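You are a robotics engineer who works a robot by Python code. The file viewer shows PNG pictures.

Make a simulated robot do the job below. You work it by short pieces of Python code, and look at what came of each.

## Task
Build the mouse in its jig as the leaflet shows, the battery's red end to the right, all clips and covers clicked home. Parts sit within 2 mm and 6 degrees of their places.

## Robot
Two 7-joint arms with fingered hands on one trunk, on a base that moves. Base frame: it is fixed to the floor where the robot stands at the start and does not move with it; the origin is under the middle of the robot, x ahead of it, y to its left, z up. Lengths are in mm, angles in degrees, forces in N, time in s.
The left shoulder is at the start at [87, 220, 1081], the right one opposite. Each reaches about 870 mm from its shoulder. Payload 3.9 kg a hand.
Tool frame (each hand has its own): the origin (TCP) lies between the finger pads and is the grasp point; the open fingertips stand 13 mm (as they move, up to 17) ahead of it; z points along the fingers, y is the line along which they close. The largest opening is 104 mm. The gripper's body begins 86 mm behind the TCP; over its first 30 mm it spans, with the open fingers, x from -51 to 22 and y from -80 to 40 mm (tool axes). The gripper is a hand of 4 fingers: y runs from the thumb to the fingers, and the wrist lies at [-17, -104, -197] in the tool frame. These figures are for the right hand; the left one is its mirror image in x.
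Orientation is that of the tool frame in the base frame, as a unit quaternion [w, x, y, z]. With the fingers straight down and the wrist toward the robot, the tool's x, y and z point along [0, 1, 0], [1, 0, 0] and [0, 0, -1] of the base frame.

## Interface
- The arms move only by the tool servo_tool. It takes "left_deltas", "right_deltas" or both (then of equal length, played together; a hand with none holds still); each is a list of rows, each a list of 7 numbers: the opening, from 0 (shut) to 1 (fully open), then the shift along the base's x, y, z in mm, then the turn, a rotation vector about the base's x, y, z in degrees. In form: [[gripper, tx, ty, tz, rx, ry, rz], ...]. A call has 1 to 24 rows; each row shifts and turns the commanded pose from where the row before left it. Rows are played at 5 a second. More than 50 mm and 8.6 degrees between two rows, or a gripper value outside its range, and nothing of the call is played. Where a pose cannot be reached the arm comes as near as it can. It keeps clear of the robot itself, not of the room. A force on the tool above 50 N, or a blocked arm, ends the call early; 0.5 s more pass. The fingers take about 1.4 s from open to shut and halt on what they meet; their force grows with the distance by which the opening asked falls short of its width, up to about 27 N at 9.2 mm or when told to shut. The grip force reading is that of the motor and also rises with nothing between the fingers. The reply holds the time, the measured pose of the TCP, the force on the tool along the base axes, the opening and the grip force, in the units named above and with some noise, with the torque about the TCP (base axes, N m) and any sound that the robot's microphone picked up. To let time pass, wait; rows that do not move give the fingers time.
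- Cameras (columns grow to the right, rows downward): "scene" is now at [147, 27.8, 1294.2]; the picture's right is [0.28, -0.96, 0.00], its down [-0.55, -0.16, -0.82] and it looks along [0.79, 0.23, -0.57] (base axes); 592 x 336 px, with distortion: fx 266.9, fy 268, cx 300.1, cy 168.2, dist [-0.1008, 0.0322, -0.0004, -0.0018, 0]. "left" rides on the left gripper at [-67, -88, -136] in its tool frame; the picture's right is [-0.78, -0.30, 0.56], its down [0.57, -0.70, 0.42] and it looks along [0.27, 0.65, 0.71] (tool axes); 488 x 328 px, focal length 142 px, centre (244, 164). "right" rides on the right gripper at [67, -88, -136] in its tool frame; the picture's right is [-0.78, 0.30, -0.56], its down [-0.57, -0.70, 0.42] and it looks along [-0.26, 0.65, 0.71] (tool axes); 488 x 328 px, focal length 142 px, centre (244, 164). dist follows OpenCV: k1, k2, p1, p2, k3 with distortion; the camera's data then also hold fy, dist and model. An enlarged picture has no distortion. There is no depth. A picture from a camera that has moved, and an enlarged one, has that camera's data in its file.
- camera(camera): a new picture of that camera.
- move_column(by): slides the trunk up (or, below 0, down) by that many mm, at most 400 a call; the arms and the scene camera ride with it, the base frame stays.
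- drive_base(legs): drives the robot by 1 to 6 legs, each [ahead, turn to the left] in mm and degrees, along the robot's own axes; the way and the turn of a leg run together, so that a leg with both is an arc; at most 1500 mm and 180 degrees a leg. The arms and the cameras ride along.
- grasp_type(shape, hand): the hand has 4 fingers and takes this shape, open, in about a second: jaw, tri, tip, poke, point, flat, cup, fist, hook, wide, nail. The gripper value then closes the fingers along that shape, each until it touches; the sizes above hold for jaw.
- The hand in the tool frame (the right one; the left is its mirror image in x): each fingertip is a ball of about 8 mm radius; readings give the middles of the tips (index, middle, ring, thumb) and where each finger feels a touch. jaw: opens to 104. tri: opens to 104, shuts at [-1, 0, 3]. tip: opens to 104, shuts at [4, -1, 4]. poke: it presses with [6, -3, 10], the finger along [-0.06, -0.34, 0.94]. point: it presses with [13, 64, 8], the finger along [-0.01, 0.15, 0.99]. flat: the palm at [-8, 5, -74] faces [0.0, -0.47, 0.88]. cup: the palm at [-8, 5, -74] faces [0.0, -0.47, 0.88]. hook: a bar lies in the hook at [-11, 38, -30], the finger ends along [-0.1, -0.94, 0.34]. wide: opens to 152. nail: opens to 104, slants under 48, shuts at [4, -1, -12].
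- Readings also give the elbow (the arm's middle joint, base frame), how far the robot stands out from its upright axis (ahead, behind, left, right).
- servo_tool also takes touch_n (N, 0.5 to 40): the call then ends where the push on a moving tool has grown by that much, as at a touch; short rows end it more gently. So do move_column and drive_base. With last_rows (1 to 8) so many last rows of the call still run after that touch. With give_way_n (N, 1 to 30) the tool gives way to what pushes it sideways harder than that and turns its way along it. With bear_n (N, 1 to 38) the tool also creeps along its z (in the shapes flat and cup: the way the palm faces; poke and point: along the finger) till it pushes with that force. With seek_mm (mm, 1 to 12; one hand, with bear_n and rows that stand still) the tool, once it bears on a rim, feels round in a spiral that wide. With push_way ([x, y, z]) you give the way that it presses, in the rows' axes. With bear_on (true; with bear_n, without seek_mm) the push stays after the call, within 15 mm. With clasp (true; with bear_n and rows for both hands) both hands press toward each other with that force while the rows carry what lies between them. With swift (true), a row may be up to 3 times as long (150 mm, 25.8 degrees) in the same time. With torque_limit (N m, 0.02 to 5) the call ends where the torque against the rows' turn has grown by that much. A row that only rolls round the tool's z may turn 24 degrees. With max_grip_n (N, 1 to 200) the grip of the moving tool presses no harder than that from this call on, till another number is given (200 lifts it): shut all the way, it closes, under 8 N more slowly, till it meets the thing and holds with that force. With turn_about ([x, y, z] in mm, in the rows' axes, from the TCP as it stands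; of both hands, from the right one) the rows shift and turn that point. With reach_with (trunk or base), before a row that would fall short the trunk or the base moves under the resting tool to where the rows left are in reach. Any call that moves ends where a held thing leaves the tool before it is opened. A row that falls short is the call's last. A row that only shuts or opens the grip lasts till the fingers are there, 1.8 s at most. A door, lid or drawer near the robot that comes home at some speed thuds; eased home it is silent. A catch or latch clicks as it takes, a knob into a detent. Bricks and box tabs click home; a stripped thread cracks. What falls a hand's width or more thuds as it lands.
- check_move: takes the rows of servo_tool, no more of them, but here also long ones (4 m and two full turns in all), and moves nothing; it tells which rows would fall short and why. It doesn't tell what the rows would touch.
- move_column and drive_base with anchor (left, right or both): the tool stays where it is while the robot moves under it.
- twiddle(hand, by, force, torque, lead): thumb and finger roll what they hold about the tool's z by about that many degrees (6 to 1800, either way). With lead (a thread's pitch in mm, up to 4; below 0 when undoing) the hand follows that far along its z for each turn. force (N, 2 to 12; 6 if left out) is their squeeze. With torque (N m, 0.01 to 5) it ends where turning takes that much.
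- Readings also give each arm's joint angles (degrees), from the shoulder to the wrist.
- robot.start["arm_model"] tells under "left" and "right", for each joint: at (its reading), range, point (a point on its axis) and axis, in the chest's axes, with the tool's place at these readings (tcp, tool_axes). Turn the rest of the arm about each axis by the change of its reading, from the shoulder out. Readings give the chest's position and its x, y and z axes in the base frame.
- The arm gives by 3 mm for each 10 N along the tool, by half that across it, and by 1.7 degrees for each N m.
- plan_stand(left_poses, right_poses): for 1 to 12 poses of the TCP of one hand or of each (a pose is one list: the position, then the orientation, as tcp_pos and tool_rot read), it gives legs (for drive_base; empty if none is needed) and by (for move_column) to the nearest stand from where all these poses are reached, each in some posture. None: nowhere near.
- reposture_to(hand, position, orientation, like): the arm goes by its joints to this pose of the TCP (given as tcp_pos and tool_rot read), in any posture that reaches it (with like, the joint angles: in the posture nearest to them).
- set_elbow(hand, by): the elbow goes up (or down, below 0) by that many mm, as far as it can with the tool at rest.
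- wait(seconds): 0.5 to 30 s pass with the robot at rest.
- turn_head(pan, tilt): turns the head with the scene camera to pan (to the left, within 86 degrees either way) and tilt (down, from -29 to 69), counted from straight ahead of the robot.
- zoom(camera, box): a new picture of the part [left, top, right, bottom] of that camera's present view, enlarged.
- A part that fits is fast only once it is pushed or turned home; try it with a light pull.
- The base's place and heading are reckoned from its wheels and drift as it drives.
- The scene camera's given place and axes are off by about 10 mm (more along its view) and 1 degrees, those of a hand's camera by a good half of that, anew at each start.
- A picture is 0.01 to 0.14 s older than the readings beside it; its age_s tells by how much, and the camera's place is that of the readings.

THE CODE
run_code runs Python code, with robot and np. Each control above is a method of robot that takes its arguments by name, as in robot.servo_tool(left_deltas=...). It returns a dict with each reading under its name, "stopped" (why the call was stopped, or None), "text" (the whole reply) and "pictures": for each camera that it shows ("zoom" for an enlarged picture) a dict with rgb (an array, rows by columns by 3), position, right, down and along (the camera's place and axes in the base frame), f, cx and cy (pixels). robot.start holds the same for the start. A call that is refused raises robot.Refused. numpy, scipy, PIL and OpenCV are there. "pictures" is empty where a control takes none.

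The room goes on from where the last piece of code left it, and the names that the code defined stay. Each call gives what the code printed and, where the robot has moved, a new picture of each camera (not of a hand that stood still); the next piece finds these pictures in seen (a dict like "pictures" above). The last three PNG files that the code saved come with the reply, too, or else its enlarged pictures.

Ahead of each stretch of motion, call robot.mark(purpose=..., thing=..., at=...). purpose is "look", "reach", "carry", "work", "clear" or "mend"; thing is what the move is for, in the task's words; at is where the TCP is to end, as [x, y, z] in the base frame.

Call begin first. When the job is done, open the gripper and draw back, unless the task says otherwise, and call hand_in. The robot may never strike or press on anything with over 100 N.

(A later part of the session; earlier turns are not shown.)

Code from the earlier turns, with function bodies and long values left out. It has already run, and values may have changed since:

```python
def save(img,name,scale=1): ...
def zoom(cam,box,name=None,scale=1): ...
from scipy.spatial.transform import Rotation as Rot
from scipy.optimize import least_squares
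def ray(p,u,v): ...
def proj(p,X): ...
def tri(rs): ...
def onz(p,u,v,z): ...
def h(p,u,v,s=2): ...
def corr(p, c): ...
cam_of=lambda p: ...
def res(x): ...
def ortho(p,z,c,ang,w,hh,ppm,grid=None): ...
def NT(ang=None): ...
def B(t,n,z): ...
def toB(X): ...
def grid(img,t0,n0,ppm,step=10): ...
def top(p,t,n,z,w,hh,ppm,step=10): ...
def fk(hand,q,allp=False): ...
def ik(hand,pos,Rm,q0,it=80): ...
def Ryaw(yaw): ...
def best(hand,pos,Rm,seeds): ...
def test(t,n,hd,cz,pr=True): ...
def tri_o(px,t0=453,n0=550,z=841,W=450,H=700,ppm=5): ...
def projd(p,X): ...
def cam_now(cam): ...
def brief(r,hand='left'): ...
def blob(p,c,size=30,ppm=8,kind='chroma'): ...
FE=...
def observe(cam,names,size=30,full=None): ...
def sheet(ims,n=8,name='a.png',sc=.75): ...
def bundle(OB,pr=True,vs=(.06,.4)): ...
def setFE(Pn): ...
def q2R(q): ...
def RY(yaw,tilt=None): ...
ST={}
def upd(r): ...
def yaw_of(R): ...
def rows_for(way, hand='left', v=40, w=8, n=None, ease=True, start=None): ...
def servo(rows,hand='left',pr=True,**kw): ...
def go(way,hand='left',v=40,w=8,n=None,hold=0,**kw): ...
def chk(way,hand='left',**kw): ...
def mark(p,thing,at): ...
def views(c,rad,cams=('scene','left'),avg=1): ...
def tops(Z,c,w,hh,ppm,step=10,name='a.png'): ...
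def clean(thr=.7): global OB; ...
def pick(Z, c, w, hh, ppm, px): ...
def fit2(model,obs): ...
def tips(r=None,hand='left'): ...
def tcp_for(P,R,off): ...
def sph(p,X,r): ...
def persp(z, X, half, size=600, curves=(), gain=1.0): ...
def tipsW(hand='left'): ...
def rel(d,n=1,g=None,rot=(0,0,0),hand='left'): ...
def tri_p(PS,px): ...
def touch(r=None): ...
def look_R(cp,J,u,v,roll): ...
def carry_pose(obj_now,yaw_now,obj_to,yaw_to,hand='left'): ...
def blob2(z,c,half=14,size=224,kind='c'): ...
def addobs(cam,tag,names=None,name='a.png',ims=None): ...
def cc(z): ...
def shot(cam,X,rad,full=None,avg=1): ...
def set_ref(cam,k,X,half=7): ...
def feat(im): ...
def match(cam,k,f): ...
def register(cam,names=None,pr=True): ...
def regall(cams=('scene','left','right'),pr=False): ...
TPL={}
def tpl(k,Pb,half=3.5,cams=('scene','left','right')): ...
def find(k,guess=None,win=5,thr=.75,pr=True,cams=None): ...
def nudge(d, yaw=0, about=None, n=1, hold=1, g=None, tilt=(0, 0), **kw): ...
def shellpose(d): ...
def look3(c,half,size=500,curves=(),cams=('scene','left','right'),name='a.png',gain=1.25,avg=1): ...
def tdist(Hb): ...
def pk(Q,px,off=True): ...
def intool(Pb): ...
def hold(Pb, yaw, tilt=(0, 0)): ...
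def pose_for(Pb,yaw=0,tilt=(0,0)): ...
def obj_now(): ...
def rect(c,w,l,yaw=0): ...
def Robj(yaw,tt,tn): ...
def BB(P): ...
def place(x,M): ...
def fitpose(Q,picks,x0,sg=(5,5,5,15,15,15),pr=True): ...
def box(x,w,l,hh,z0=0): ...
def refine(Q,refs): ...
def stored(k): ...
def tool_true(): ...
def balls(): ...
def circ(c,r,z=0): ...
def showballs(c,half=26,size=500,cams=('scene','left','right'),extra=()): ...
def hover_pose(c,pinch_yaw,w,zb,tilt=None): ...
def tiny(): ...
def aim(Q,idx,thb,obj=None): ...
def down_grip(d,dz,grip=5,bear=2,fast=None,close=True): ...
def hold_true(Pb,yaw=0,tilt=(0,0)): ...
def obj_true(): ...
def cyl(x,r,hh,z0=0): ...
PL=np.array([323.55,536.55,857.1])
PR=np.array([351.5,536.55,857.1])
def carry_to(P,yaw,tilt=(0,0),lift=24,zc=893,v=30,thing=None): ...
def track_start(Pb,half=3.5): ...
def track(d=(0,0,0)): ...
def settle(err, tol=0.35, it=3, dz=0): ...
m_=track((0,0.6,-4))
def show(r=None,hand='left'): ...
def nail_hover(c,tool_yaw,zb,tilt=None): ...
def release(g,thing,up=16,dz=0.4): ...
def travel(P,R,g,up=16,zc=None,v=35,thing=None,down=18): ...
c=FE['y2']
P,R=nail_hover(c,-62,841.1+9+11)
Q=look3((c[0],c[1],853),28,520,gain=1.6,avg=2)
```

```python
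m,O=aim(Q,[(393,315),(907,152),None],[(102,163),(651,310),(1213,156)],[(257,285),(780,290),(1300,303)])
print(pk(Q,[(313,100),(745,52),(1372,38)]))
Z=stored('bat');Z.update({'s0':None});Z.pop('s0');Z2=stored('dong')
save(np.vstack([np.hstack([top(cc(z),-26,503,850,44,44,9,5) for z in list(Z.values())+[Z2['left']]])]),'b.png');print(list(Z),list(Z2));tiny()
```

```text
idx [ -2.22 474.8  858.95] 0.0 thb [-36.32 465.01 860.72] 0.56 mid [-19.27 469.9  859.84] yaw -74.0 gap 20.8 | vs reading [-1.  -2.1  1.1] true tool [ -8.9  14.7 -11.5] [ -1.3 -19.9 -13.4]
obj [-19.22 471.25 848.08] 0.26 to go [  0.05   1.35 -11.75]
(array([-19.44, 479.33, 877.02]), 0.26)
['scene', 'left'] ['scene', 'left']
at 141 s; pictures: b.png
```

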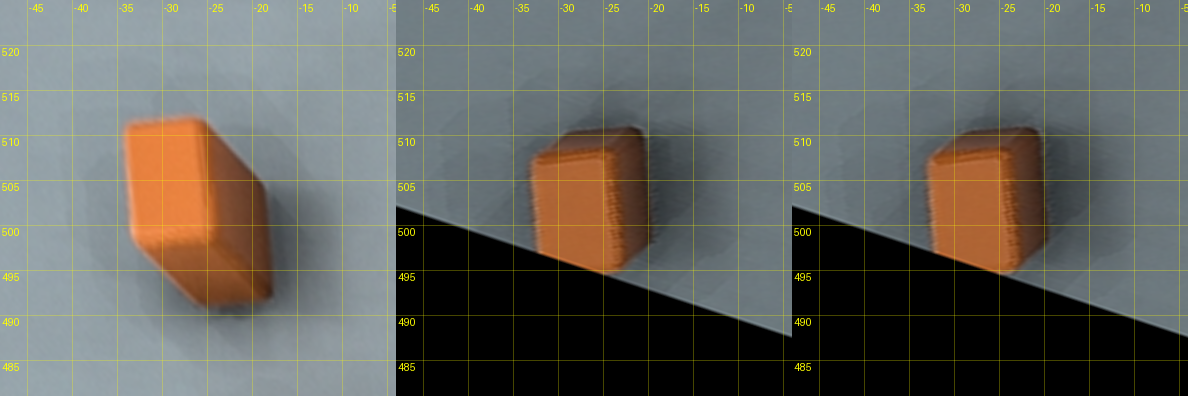

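```python
d=O-m;r=down_grip(d,m[2]-(O[2]-6.4+9.1),grip=5,bear=3)
def hold_tool(off,yaw=0):
    ST['obj']=(np.array(off,float),ST['left'][1].T@Rot.from_euler('z',yaw,degrees=True).as_matrix())
hold_tool((-3.8,-2.0,-4.8),yaw_of(ST['left'][1]))
r=carry_to(PR+[0,0,10],-2,(1.5,0),thing='the second yellow clip',zc=897)
regall(('left','right'),pr=True)
Q=look3(PR+[0,0,9],14,700,cams=('left','right'),gain=1.5,avg=3)
```

```text
t142.6 tcp [-18.8 477.7 836. ] yaw -61.5 tilt [ 0.1 -0. ] F [ 0.3  0.2 -0.4] w 21.2 g 0.0 cz 1270.0  
[]
t145.4 tcp [-19.7 477.9 835.3] yaw -61.5 tilt [ 0.1 -0. ] F [ 0.2 -0.2  2.4] w 4.8 g 4.8 cz 1270.0  
tool idx [ -8.5   6.5 -12.1] thb [ -0.8 -12.7 -14.6] | idx [ -9.9 473.5 847.4] thb [-30.5 471.1 849.9] mid [-20.18 472.31 848.65] pinch yaw -83.3
['left_mean force: [-0.35, 0.23, 2.99]', 'left_touch: [[-6.8, 2.9, -9.6], -, -, [-4.4, -8.0, -9.8]]']
['left_touch: [[-7.0, 1.8, -9.4], -, -, [-3.7, -8.1, -10.5]]']
t150.2 tcp [349.3 540.1 861.7] yaw -2.0 tilt [0.1 1.3] F [ 0.4 -0.1  0.5] w 2.2 g 4.6 cz 1269.5  
['left_touch: [[-6.6, 1.2, -6.0], -, -, [-3.9, -8.0, -5.2]]']
left ['jFR', 'jNL', 'jNR'] max res 0.09 d [-0.03  0.02  0.07 -3.28  0.03  2.01]
right ['jNL', 'jNR', 'jFR'] max res 0.01 d [-0.01  0.01 -0.01 -0.08 -0.01  0.05]
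at 150 s; pictures: scene, left, a.png
```

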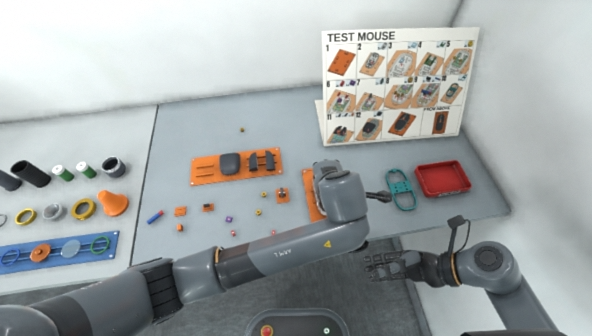

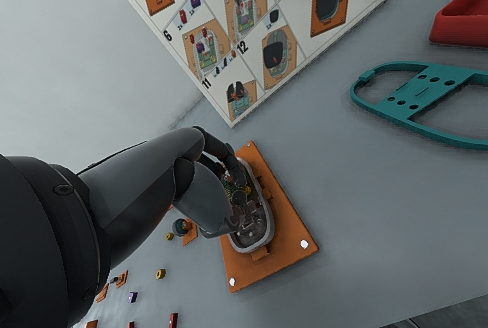

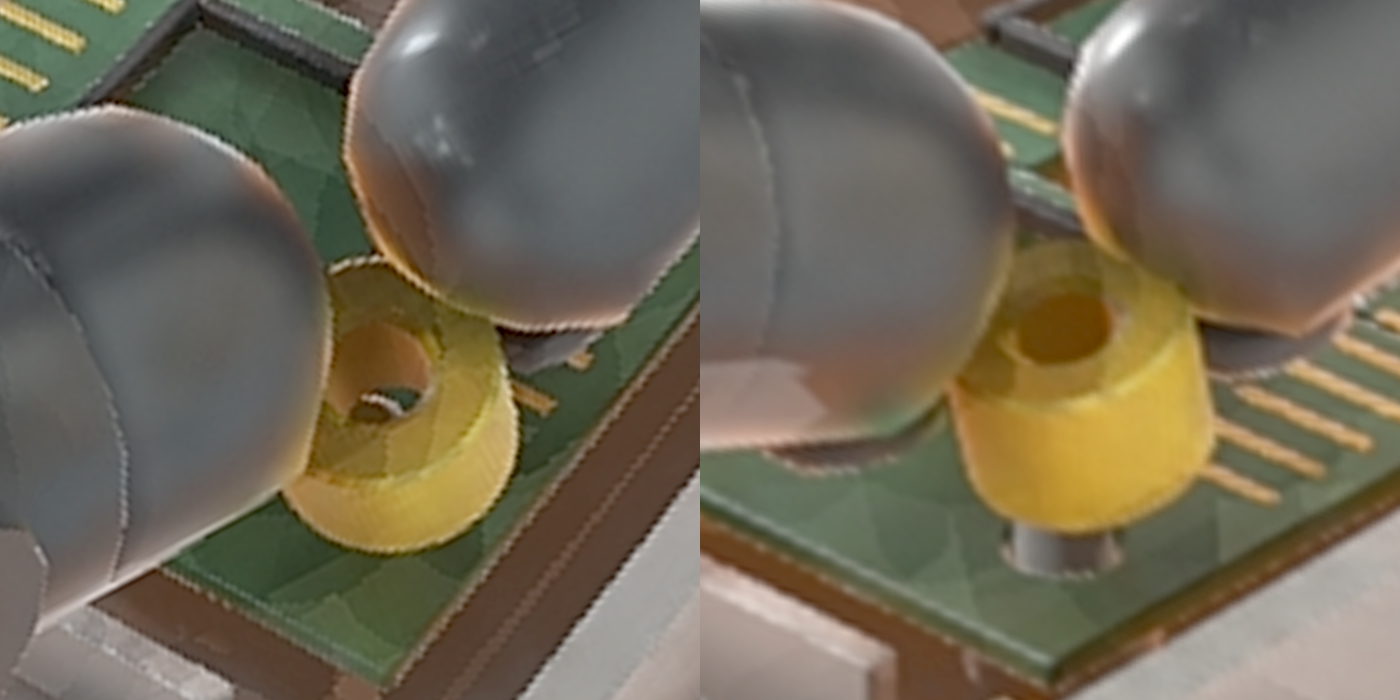

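```python
mark('work','the second yellow clip',ST['left'][0]-[0,0,8])
r=servo(rel((-0.8,0,-1.0),1,rot=(-1,0,0))+rel((0,0.6,-8),8),touch_n=3);touch()
regall(('left','right'));Q=look3(PR+[0,0,5],14,600,cams=('left','right'),gain=1.5,avg=3)
```

```text
t152.2 tcp [348.4 539.8 857.3] yaw -2.0 tilt [0.1 0.7] F [-0.1  0.3  0.7] w 2.3 g 4.9 cz 1270.0 STOP stopped in row 8 (left hand): the force on the tool changed by as much as w 
['left_touch: [[-5.8, 0.9, -7.5], -, -, [-4.8, -8.7, -5.0]]']
at 152 s; pictures: scene, left, a.png
```

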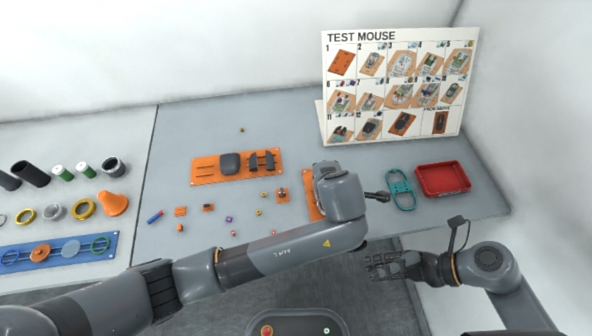

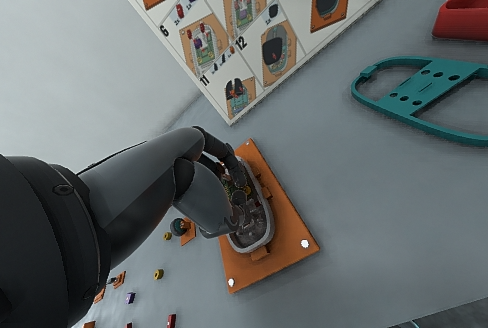

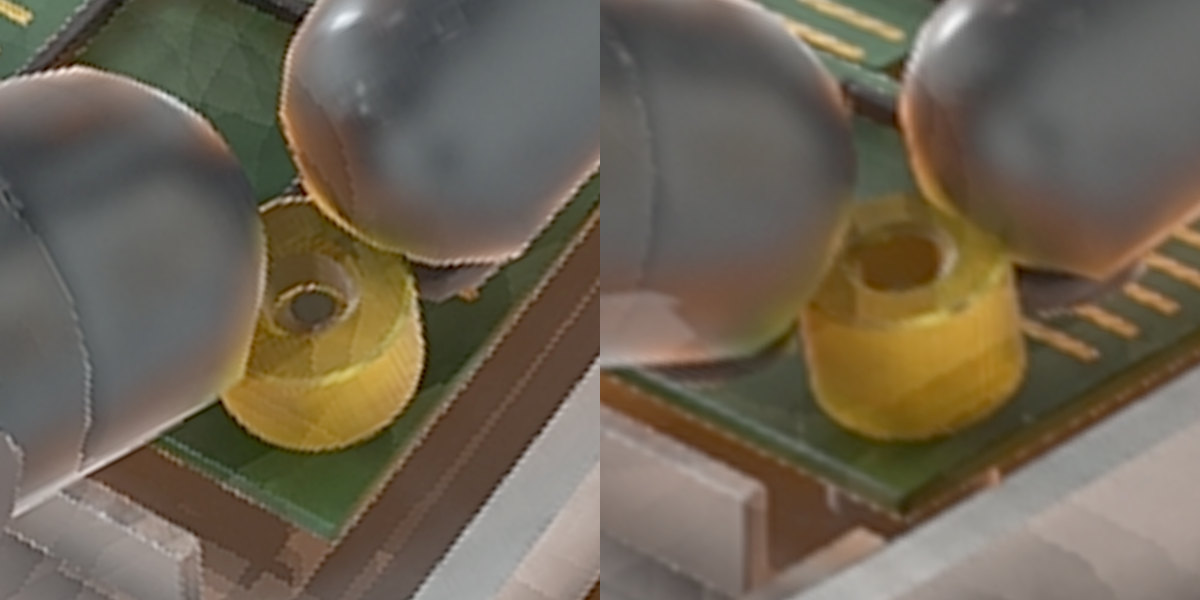

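```python
r=servo(rel((0,0.8,-0.8),1)+rel((0,0,-5),6),touch_n=7);touch()
regall(('left','right'));Q=look3(PR+[0,0,5],14,600,cams=('left','right'),gain=1.5,avg=3)
```

```text
t153.9 tcp [347.8 541.  854.4] yaw -2.0 tilt [0.3 0.4] F [-0.  -1.3  7.3] w 3.3 g 5.2 cz 1270.1  ['heard: snap']
['left_touch: [[-7.1, 1.4, -7.7], -, -, [-4.4, -8.5, -5.6]]']
at 154 s; pictures: scene, a.png
```

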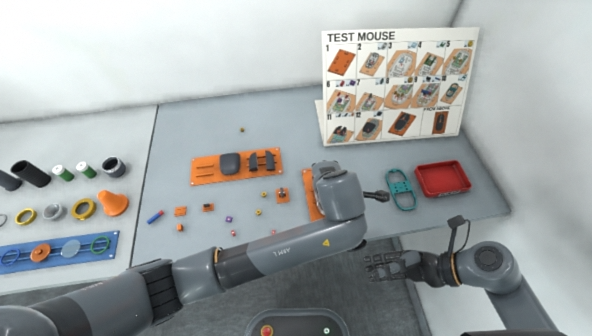

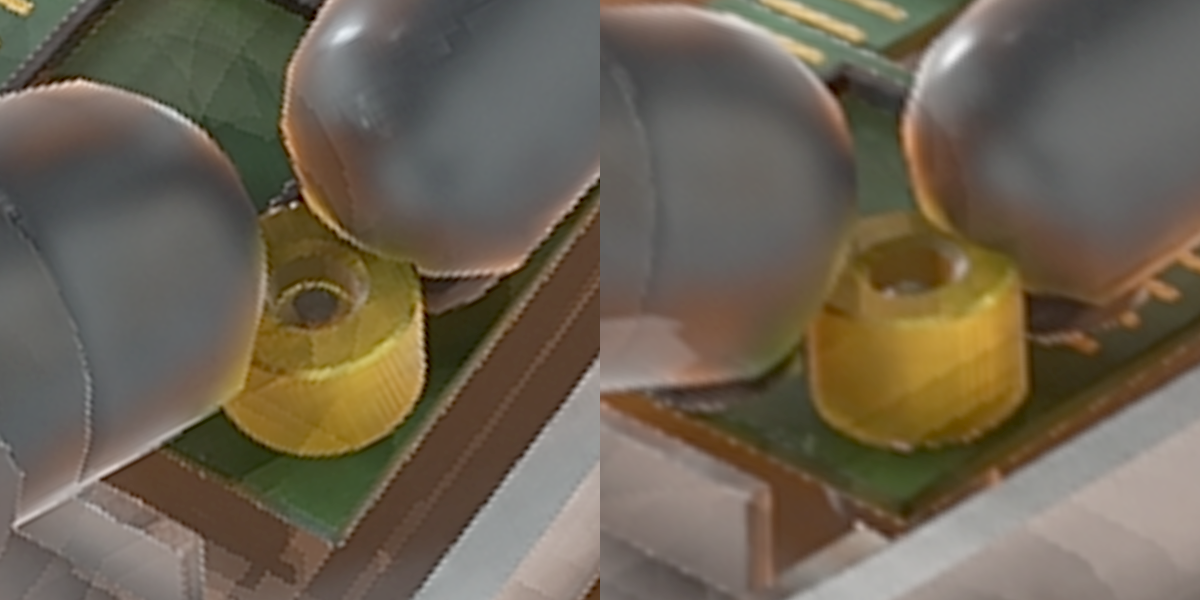

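```python
release(.15,'the second yellow clip',dz=2)
c=FE['sw2'];P,R=nail_hover(c,-12+13,841.1+9+11)
r=travel(P,R,.22,thing='a red switch');tips()
register('left',['w1','w2','sw2','jNL','sw1']);register('right');register('scene')
Q=look3((c[0],c[1],853),26,700,cams=('left','right'),gain=1.6,avg=2)
Z=views((c[0],c[1],845),14,('left',),avg=2);im=tops(Z,(c[0],c[1],847.1),24,24,16,5,name=None)
Z=views((338,552,857),42,('scene','right'),avg=3);tops(Z,(338,556,857.1),50,70,10,name='c.png');save(im,'b.png')
```

```text
t154.7 tcp [347.6 540.3 853.2] yaw -2.0 tilt [-0.   0.4] F [-0.9 -1.5  1.4] w 7.4 g 0.1 cz 1270.0  
t156.8 tcp [191.  459.9 849.2] yaw 0.8 tilt [0.4 0.5] F [ 0.6  0.1 -0.7] w 22.9 g 0.2 cz 1271.4  
tool idx [ -8.6  17.8 -12.2] thb [ -0.2 -20.  -13.7] | idx [199.3 477.7 861.6] thb [191.4 439.8 862.7] mid [195.35 458.72 862.17] pinch yaw -11.7
left ['sw2', 'jNL'] max res 0.06 d [ 0.02 -0.03  0.06 -2.46 -0.43  1.9 ]
right ['jNL', 'jNR', 'jFR'] max res 0.04 d [ 0.01 -0.03  0.01  0.11  0.14 -0.01]
scene ['jNL', 'jNR'] max res 0.02 d [-0.    0.    0.   -0.01  0.   -0.05]
at 157 s; pictures: scene, left, a.png, c.png, b.png
```

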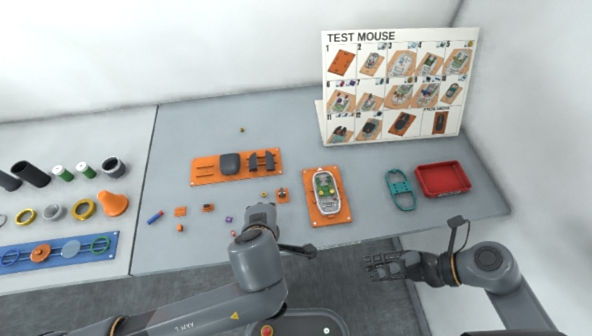

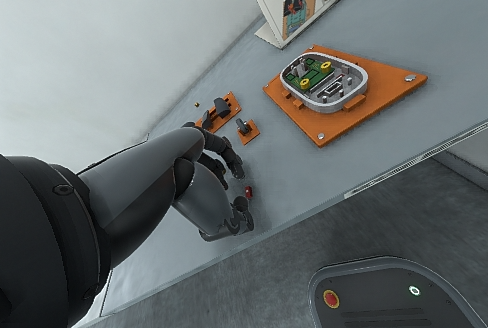

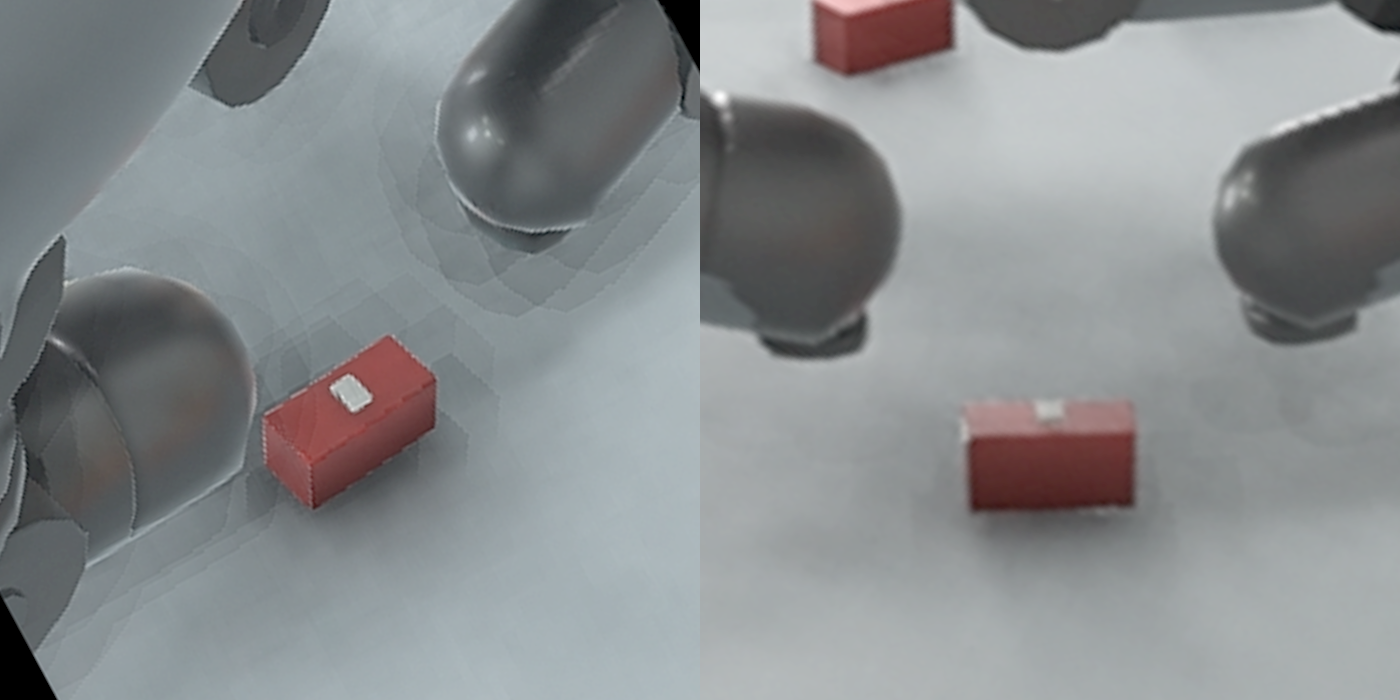

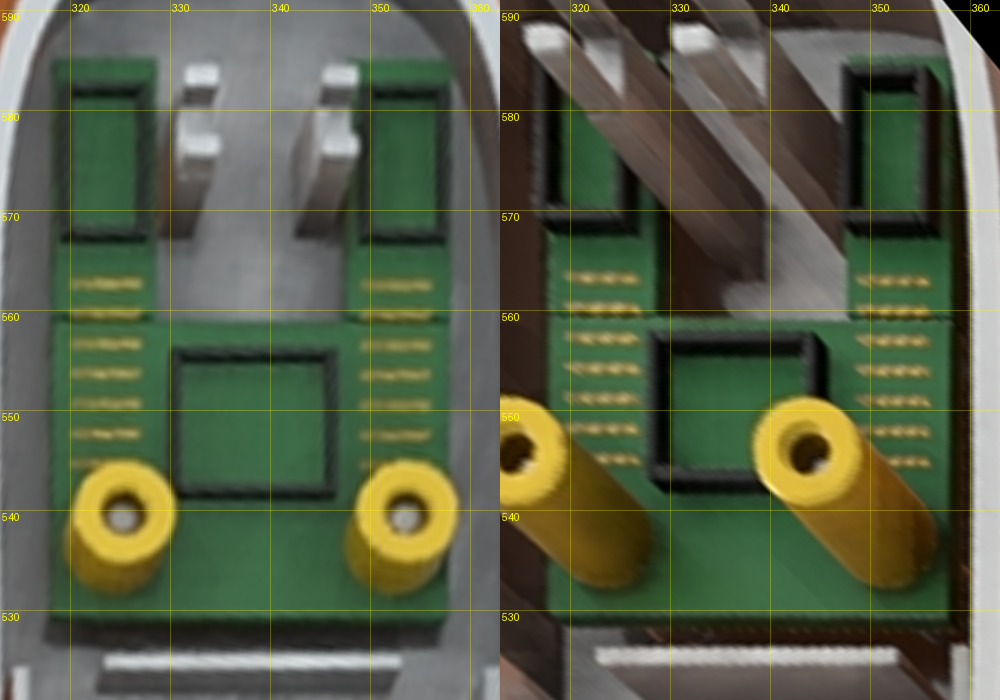

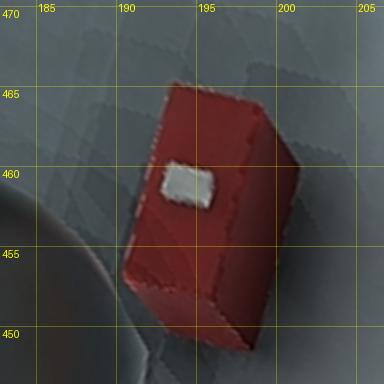

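```python
def release(g,thing,up=16,dz=0.0):
    mark('clear',thing,ST['left'][0]+[0,0,up]);r=servo((rel((0,0,dz),1) if dz else [])+rel((0,0,0),1,g=g));return r
m,O=aim(Q,[(531,135),(1310,224)],[(151,377),(800,214)],[(350,393),(1049,410)])
d=O-m;r=down_grip(d,m[2]-(O[2]-6.6+9.1),grip=5,bear=3)
register('left',['w1','w2','jNL','sw1']);Q=look3((O[0],O[1],847),16,600,cams=('left','right'),gain=1.6,avg=2)
```

```text
idx [197.76 477.56 861.83] 0.14 thb [190.85 440.76 864.73] 0.29 mid [194.3  459.16 863.28] yaw -10.6 gap 22.9 | vs reading [-1.   0.4  1.1] true tool [ -9.3  15.4 -12.2] [ -1.9 -21.3 -15.4]
obj [194.91 458.24 848.16] 0.06 to go [  0.6   -0.92 -15.12]
t159.0 tcp [192.3 458.9 836.1] yaw 0.8 tilt [0.4 0.5] F [0.1 0.8 0.5] w 23.2 g 0.1 cz 1271.3 STOP stopped in row 8 (left hand): the force on the tool changed by as much as w 
['left_touch: [[-8.8, 17.8, -4.1], -, -, -]']
t161.3 tcp [192.2 459.  835.8] yaw 0.9 tilt [0.4 0.5] F [-0.8 -0.   3.2] w 8.8 g 5.0 cz 1271.3  
tool idx [ -7.    9.3 -11.9] thb [ -0.7 -15.3 -14.1] | idx [198.9 468.4 847.8] thb [193.  443.6 849.8] mid [195.98 456.   848.8 ] pinch yaw -13.5
['left_mean force: [0.3, 0.09, 3.14]', 'left_touch: [[-5.1, 5.7, -7.0], -, -, [-2.8, -8.7, -11.5]]']
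left ['jNL'] max res 0.01 d [ 0.01 -0.02 -0.01 -2.64 -1.32  0.46]
at 161 s; pictures: scene, left, a.png
```

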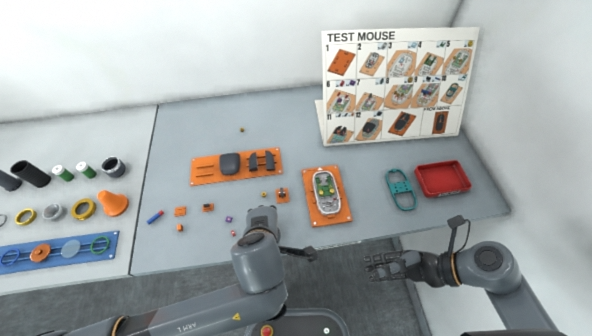

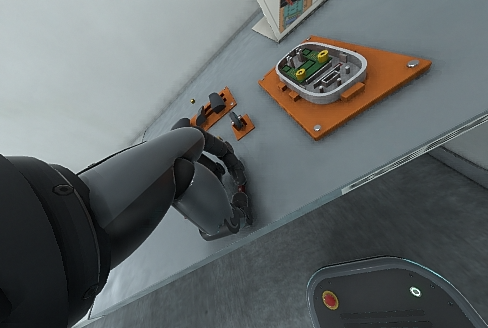

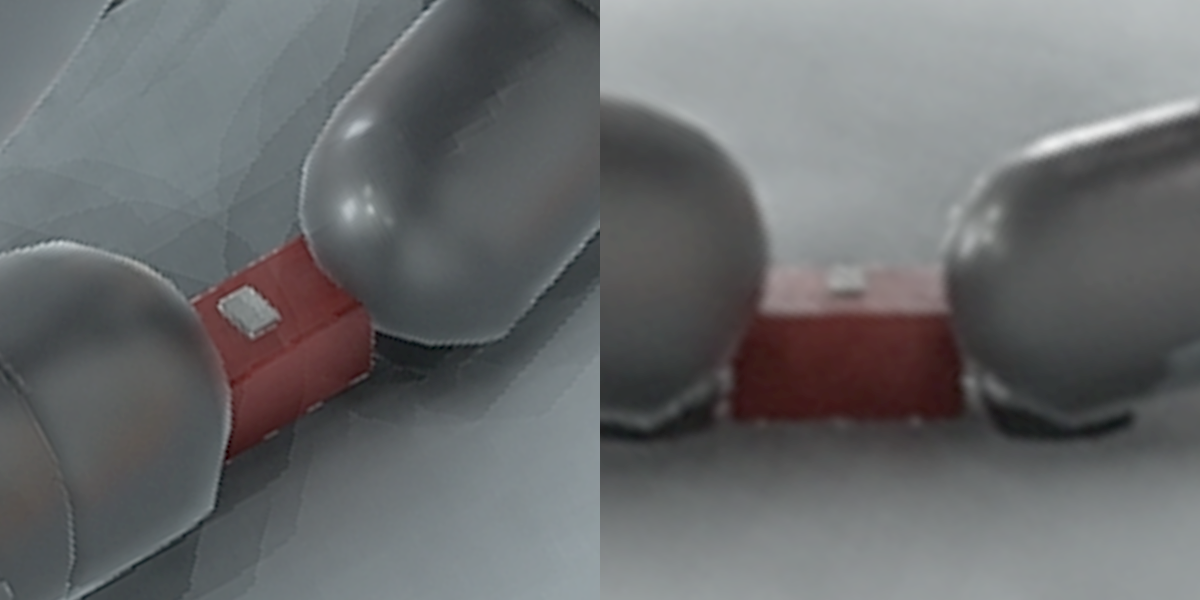

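```python
SL=np.array([323.0,574.6,857.1]);SR=np.array([352.9,574.5,857.1]);SS=np.array([337.9,548.7,857.1])
hold_tool((-3.8,-2.0,-4.8),-14)
r=carry_to(SL+[0,0,11],0,(0,0),thing='a red switch',zc=895)
regall(('left','right'),pr=True)
Q=look3(SL+[0,0,8],16,750,[rect(SL+[0,0,1.35],8.8,15.6)],cams=('left','right'),gain=1.5,avg=3)
```

```text
['left_touch: [[-5.0, 3.4, -8.0], -, -, [-2.7, -8.9, -9.6]]']
t164.3 tcp [317.5 576.5 862.2] yaw 15.4 tilt [-0.   0.3] F [ 0.3  0.  -0.3] w 8.2 g 5.3 cz 1270.9  
['left_touch: [[-5.0, 4.1, -7.7], -, -, [-3.5, -9.0, -10.8]]']
left ['jFR', 'jNL'] max res 0.03 d [ 0.02 -0.    0.06 -1.84 -0.22  1.57]
right ['jNL', 'jNR', 'jFR'] max res 0.01 d [-0.    0.   -0.01 -0.09 -0.14  0.05]
at 164 s; pictures: scene, left, a.png
```

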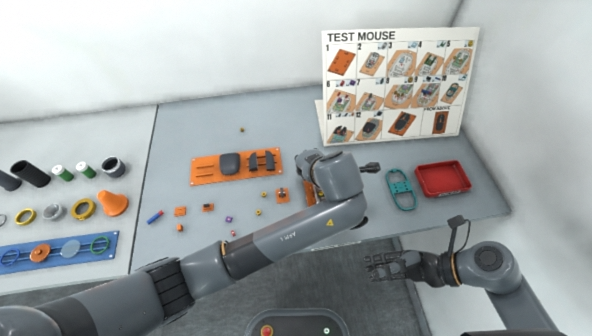

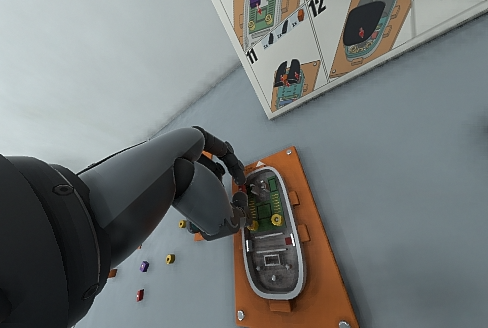

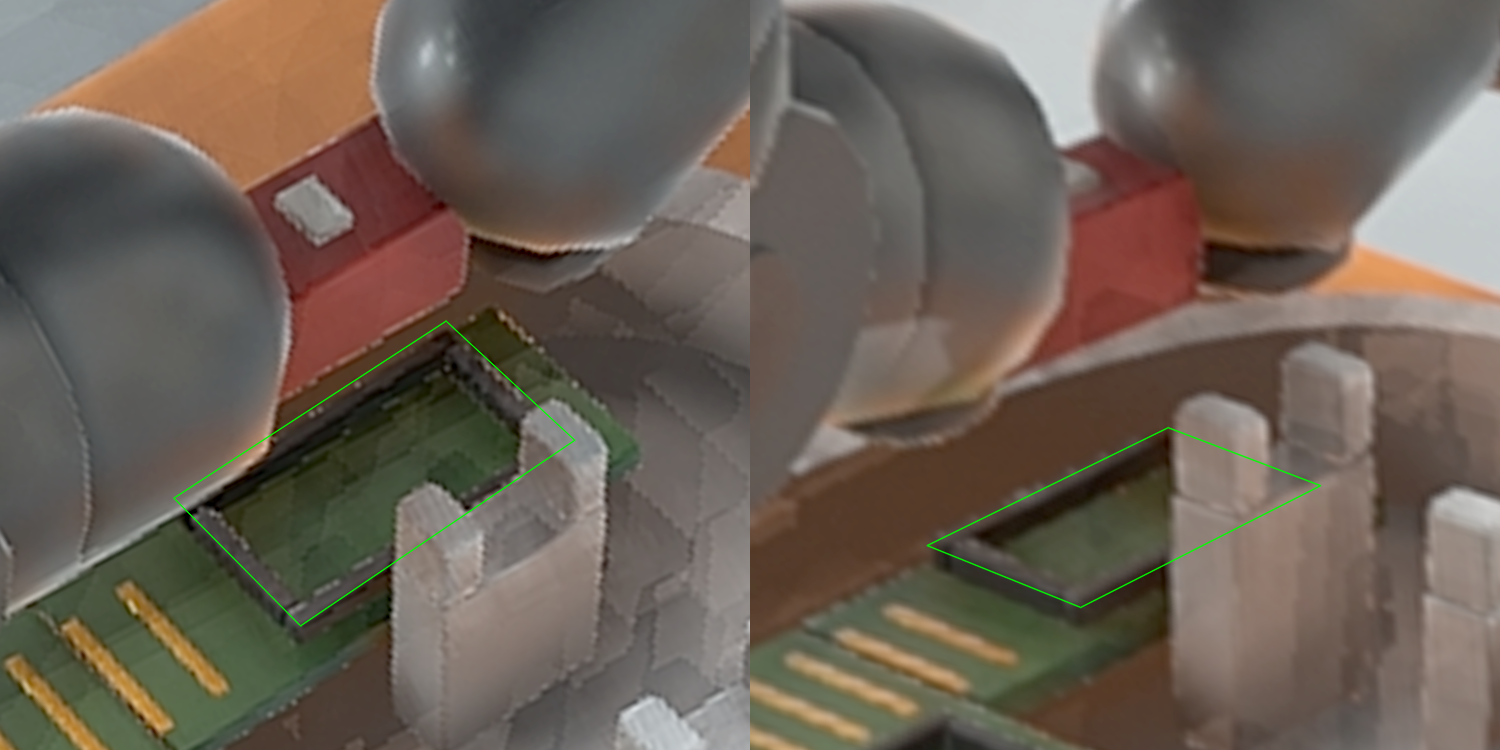

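```python
def fitpose(Q,picks,x0,sg=(5,5,5,15,15,15),lines=(),pr=True):
    n=Q[0]['rgb'].shape[1];x0=np.array(x0,float)
    def rs(x):
        e=[]
        for m,px in picks:
            X=place(x,m)
            for i,(q,p) in enumerate(zip(Q,px)):
                if p is not None: e+=list((proj(q,X)-[p[0]-i*n,p[1]])/q['f']*((X-q['position'])@q['along'])/.12)
        for (a,b),ps in lines:
            X=place(x,[a,b])
            for p in ps:
                i=int(p[0]//n);q=Q[i];uv=proj(q,X);d=uv[1]-uv[0];d/=np.linalg.norm(d);w=np.array([p[0]-i*n,p[1]])-uv[0]
                e.append((d[0]*w[1]-d[1]*w[0])/q['f']*((X[0]-q['position'])@q['along'])/.12)
        return np.r_[e,(x-x0)/np.array(sg)]
    s=least_squares(rs,x0,loss='soft_l1',f_scale=2)
    if pr: print('pose',s.x.round(2),'sd',np.sqrt(np.diag(np.linalg.inv(s.jac.T@s.jac))).round(2),'maxres %.2f'%(np.abs(s.fun[:-6]).max()*.12))
    return s.x
refine(Q,[(SL+[4.4,-7.8,1.35],[(300,630),(1078,609)]),(SL+[-4.4,-7.8,1.35],[(181,511),(932,546)]),(SL+[-4.4,7.8,1.35],[(451,328),None])])
a,b,hh=2.9,6.2,6.0
E=dict(RT=((a,-b,hh),(a,b,hh)),LT=((-a,-b,hh),(-a,b,hh)),RB=((a,-b,0),(a,b,0)),FRV=((a,b,0),(a,b,hh)))
x=fitpose(Q,[((0,0,6.5),[(315,208),(1072,175)]),((a,b,0),[(463,289),(1198,297)])],[323,574,868,0,0,0],lines=[(E['RT'],[(291,300),(445,207),(1070,218),(1185,173)]),(E['LT'],[(246,192),(378,115),(1062,152),(1102,136)]),(E['RB'],[(280,400),(1030,365)]),(E['FRV'],[(468,240),(1199,225)])])
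print(SL-x[:3]);tiny()
```

```text
view 0 [[-0.0, 0.2], [0.32, 0.57], [0.23, 0.31]]
view 1 [[-0.09, 0.09], [0.22, 0.04]]
pose [319.53 573.73 867.09   1.92  -4.71  -1.15] sd [0.13 0.12 0.11 1.07 0.86 0.94] maxres 0.59
[ 3.4651426   0.86710119 -9.99009611]
at 164 s; pictures: none, as the robot has not moved
```

```python
track_start(toB(place(x,(1.5,1.5,4.5))),4)
tgt=SL-x[:3]
r=nudge((tgt[0],tgt[1],-6),-1.9,x[:3],n=2,hold=2,tilt=(1.5,0));mv=track((tgt[0],tgt[1],-6));print('to go',(tgt-mv).round(2))
Q=look3(SL+[0,0,5],14,600,cams=('left','right'),gain=1.5,avg=3)
```

```text
t165.2 tcp [320.6 578.1 857.7] yaw 13.6 tilt [0.1 1.7] F [-0.4  0.1 -0.3] w 8.2 g 4.9 cz 1270.9  
   asked [ 3.56  1.06 -5.92] read [ 3.12  1.58 -4.5 ]
o [323.7  576.18 866.69] e 0.23 {'l': 0.8, 'r': 0.7}
to go [ 0.66  0.33 -5.2 ]
at 165 s; pictures: scene, left, a.png
```

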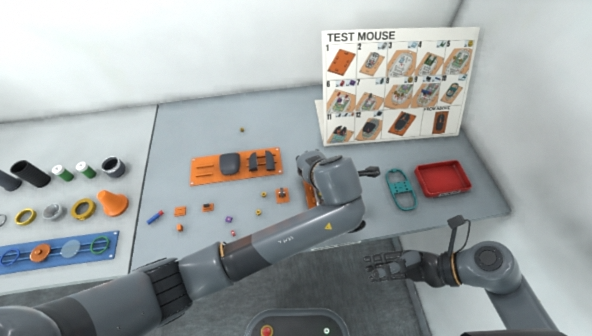

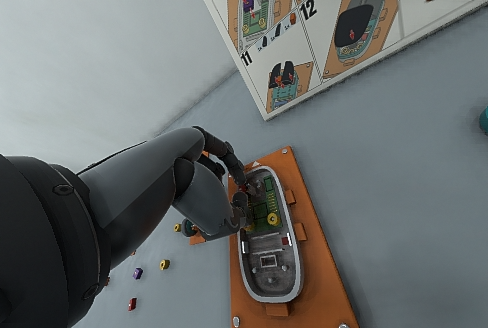

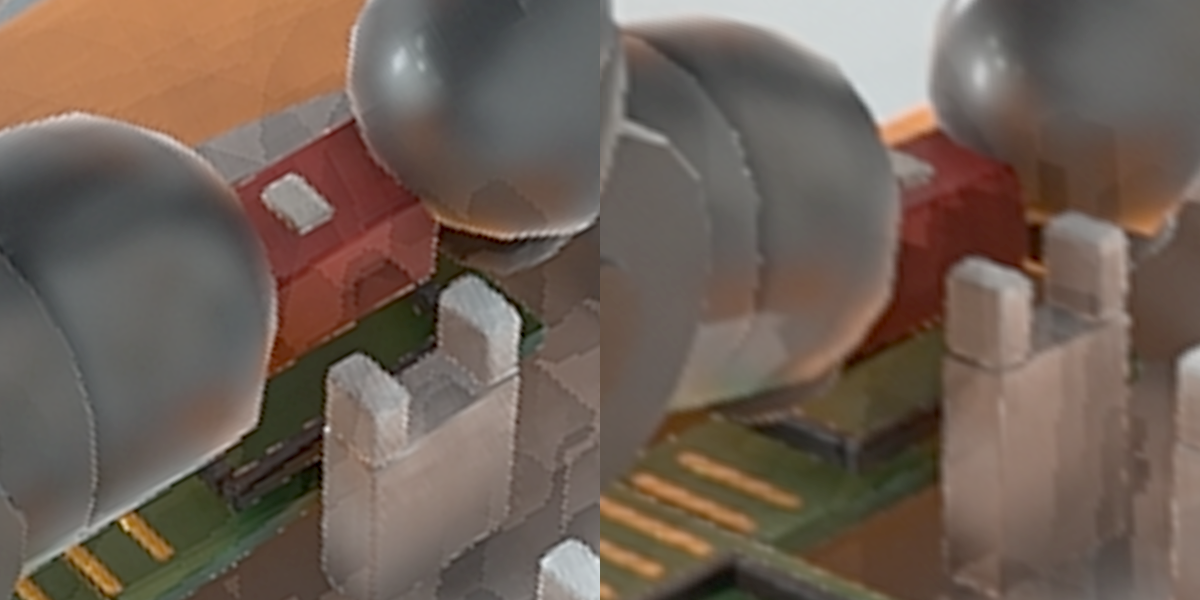

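```python
r=servo(rel((0.6,0.3,-1),1)+rel((0,0,-5),6),touch_n=1.5);touch()
regall(('left','right'));Q=look3(SL+[0,0,4],13,750,cams=('left','right'),gain=1.6,avg=4)
```

```text
t166.7 tcp [322.1 578.  854.9] yaw 13.5 tilt [0.4 1.6] F [1.2 0.5 1.2] w 8.2 g 5.0 cz 1270.9 STOP stopped in row 5 (left hand): the force on the tool changed by as much as w 
['left_touch: [[-5.1, 3.2, -6.8], -, -, [-2.9, -9.0, -10.0]]']
at 167 s; pictures: scene, a.png
```

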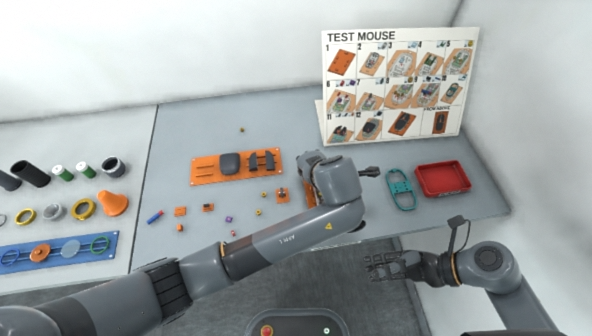

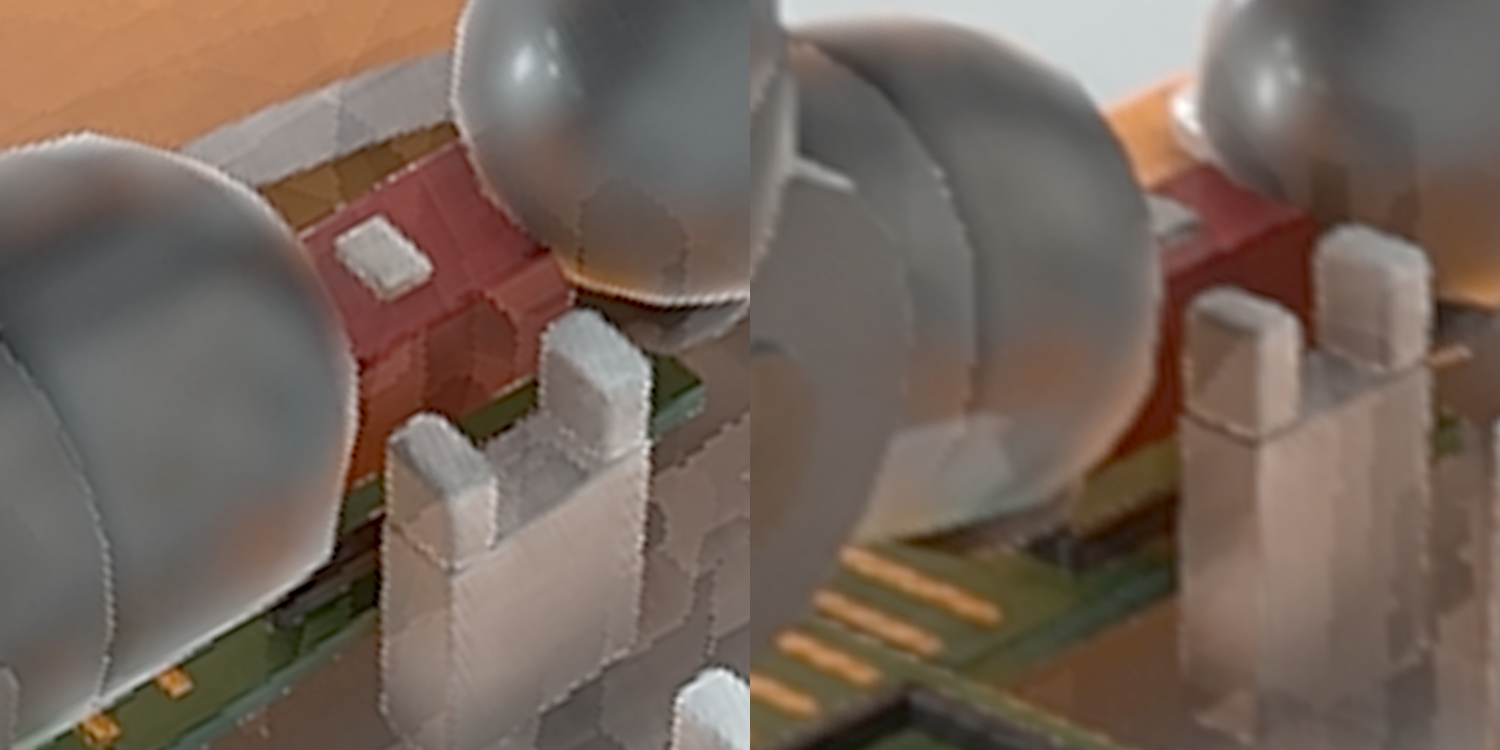

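```python
refine(Q,[(SL+[4.4,-7.8,1.35],[(282,615),(1072,552)])])
x=fitpose(Q,[((0,0,6.5),[(384,254),(1160,215)])],[323,574.6,860,0,-3,-1],sg=(5,5,5,3,3,3),lines=[(E['RT'],[(360,364),(548,252),(1164,276),(1305,216)]),(E['LT'],[(305,233),(458,140),(1150,187),(1205,162)]),(E['RB'],[(348,490),(535,378),(1092,472),(1180,436)]),(E['FRV'],[(574,295)])])
print(SL-x[:3]);print(track((0.5,0.3,-3)),tgt);tiny()
```

```text
view 0 [[-0.2, -0.03]]
view 1 [[0.08, -0.19]]
pose [322.91 575.54 859.76  -0.39  -2.26  -1.34] sd [0.15 0.2  0.14 1.27 1.2  0.97] maxres 0.51
[ 0.09074303 -0.94198697 -2.65918158]
o lost {'l': 0.63, 'r': 0.51}
None [ 3.4651426   0.86710119 -9.99009611]
at 167 s; pictures: none, as the robot has not moved
```

```python
track_start(toB(place(x,(0,2,6))),2.5);tgt=SL-x[:3]
r=nudge((0,-0.8,0),hold=2);mv=track((0,-.8,0));print('to go',(tgt-mv).round(2))
Q=look3(SL+[0,0,4],13,400,cams=('left','right'),gain=1.6,avg=2)
```

```text
t167.4 tcp [321.1 576.6 854.2] yaw 13.6 tilt [0.2 1.8] F [ 0.1  0.4 -0.5] w 8.1 g 4.9 cz 1270.9  
   asked [ 0.  -0.8  0. ] read [-1.01 -1.37 -0.7 ]
o [322.82 576.91 865.77] e 0.09 {'l': 0.98, 'r': 0.97}
to go [ 0.06 -0.08 -2.74]
at 167 s; pictures: scene, a.png
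```

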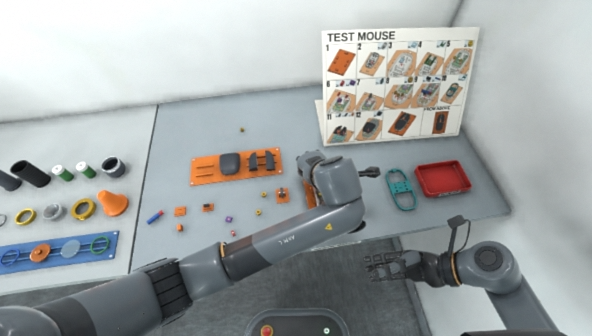

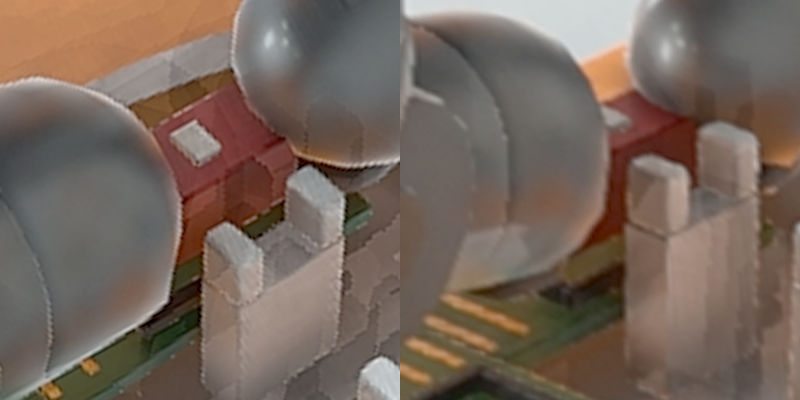

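```python
release(.165,'a red switch');touch()
regall(('left','right'));Q=look3(SL+[0,0,4],13,600,cams=('left','right'),gain=1.6,avg=3)
```

```text
t168.7 tcp [321.  576.7 854.6] yaw 13.6 tilt [0.4 1.6] F [-0.4  0.7  1.9] w 18.5 g 0.0 cz 1270.9  
['left_mean force: [0.42, 0.32, 0.85]', 'left_touch: [-, -, -, [2.5, -37.2, -9.5]]']
at 169 s; pictures: scene, left, a.png
```

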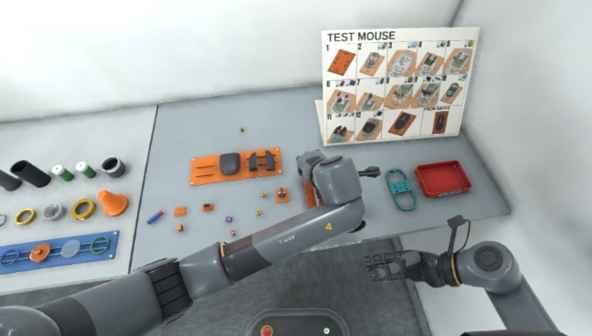

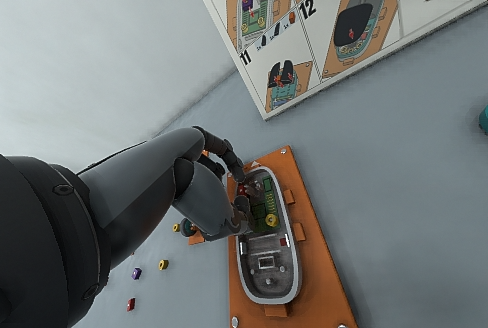

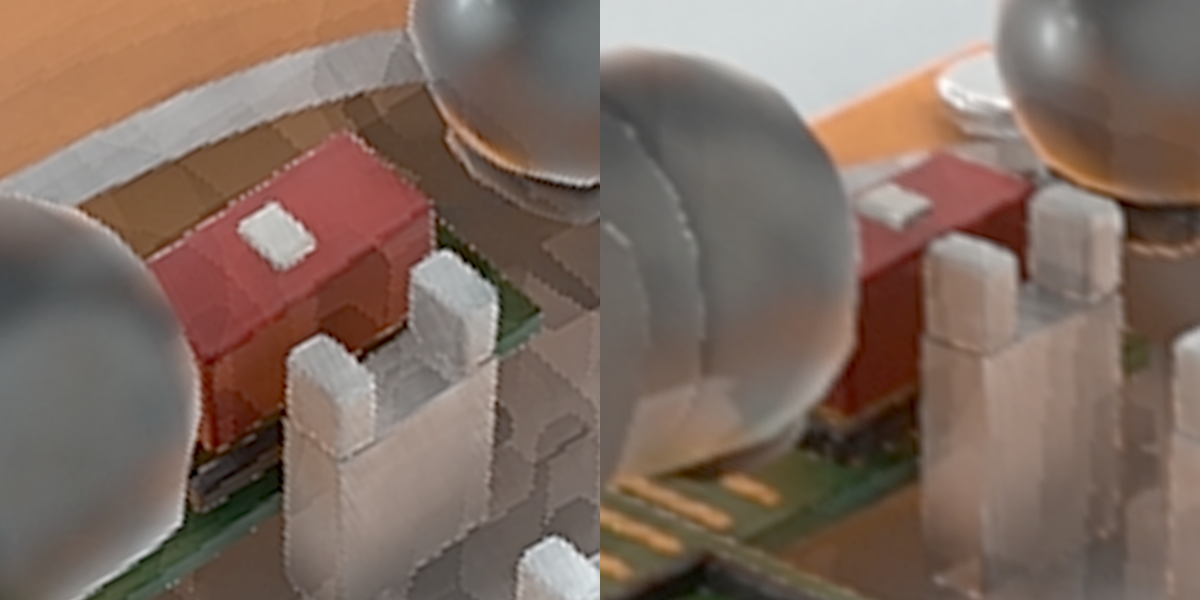

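```python
Q=look3(SL+[0,0,4],10,750,cams=('left','right'),gain=2.0,avg=6)
```

```text
at 169 s; pictures: a.png
```

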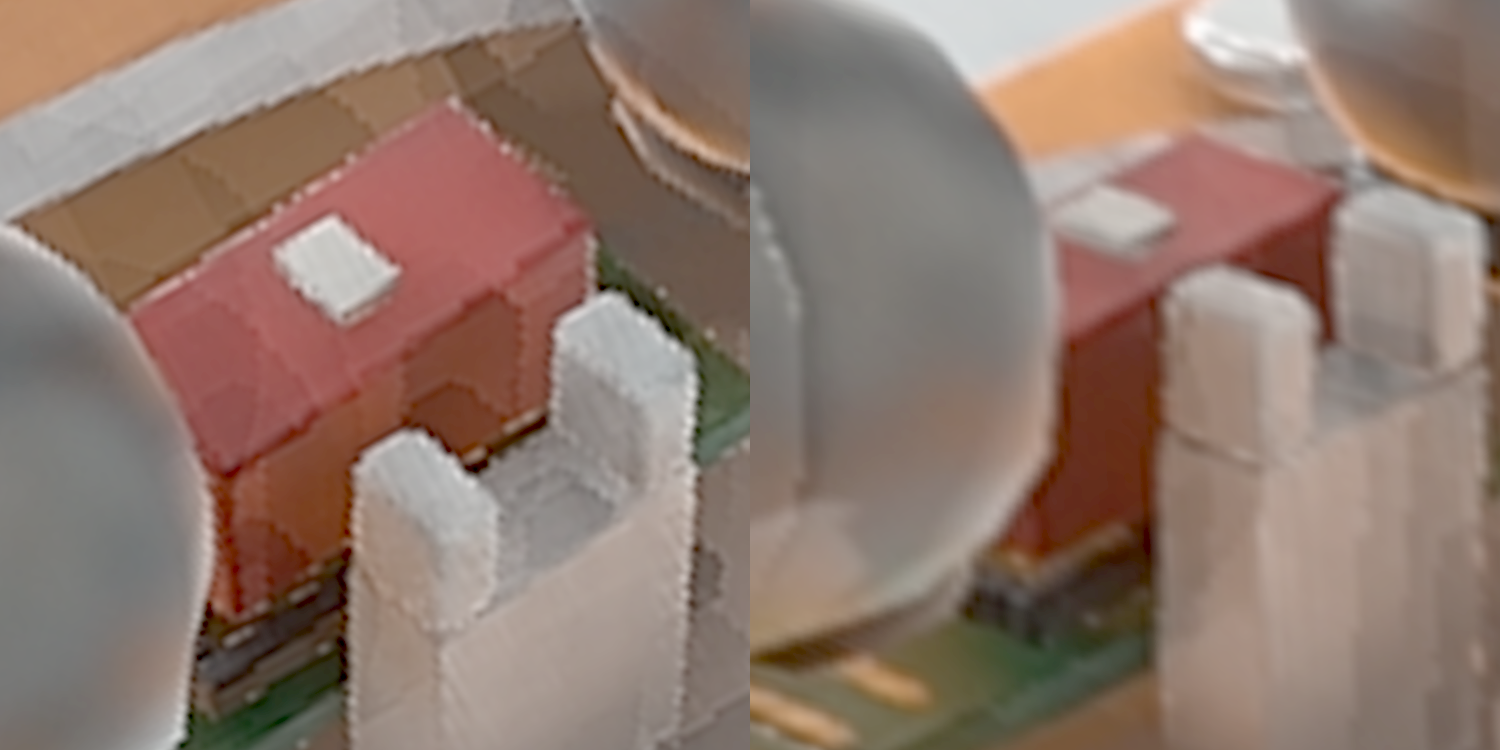

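```python
refine(Q,[(SL+[4.4,-7.8,1.35],[(205,688),(1035,612)])])
x=fitpose(Q,[((0,0,6.5),[(336,266),(1114,216)]),((-a,b,hh),[(452,96),(1197,132)]),((a,b,hh),[(596,226),(1345,187)]),((a,-b,hh),[(222,480),None]),((a,-b,0),[None,(1030,565)])],[323,574.6,858,0,0,0],lines=[(E['RT'],[(1062,342)]),(E['LT'],[(132,314)])])
print(SL-x[:3]);tiny()
```

```text
view 0 [[-1.54, -0.03]]
view 1 [[-0.47, -0.01]]
pose [323.31 575.03 859.15  -1.86   2.78   1.04] sd [0.2  0.18 0.16 0.86 0.95 1.56] maxres 0.42
[-0.31123961 -0.43068293 -2.05276797]
at 169 s; pictures: none, as the robot has not moved
```

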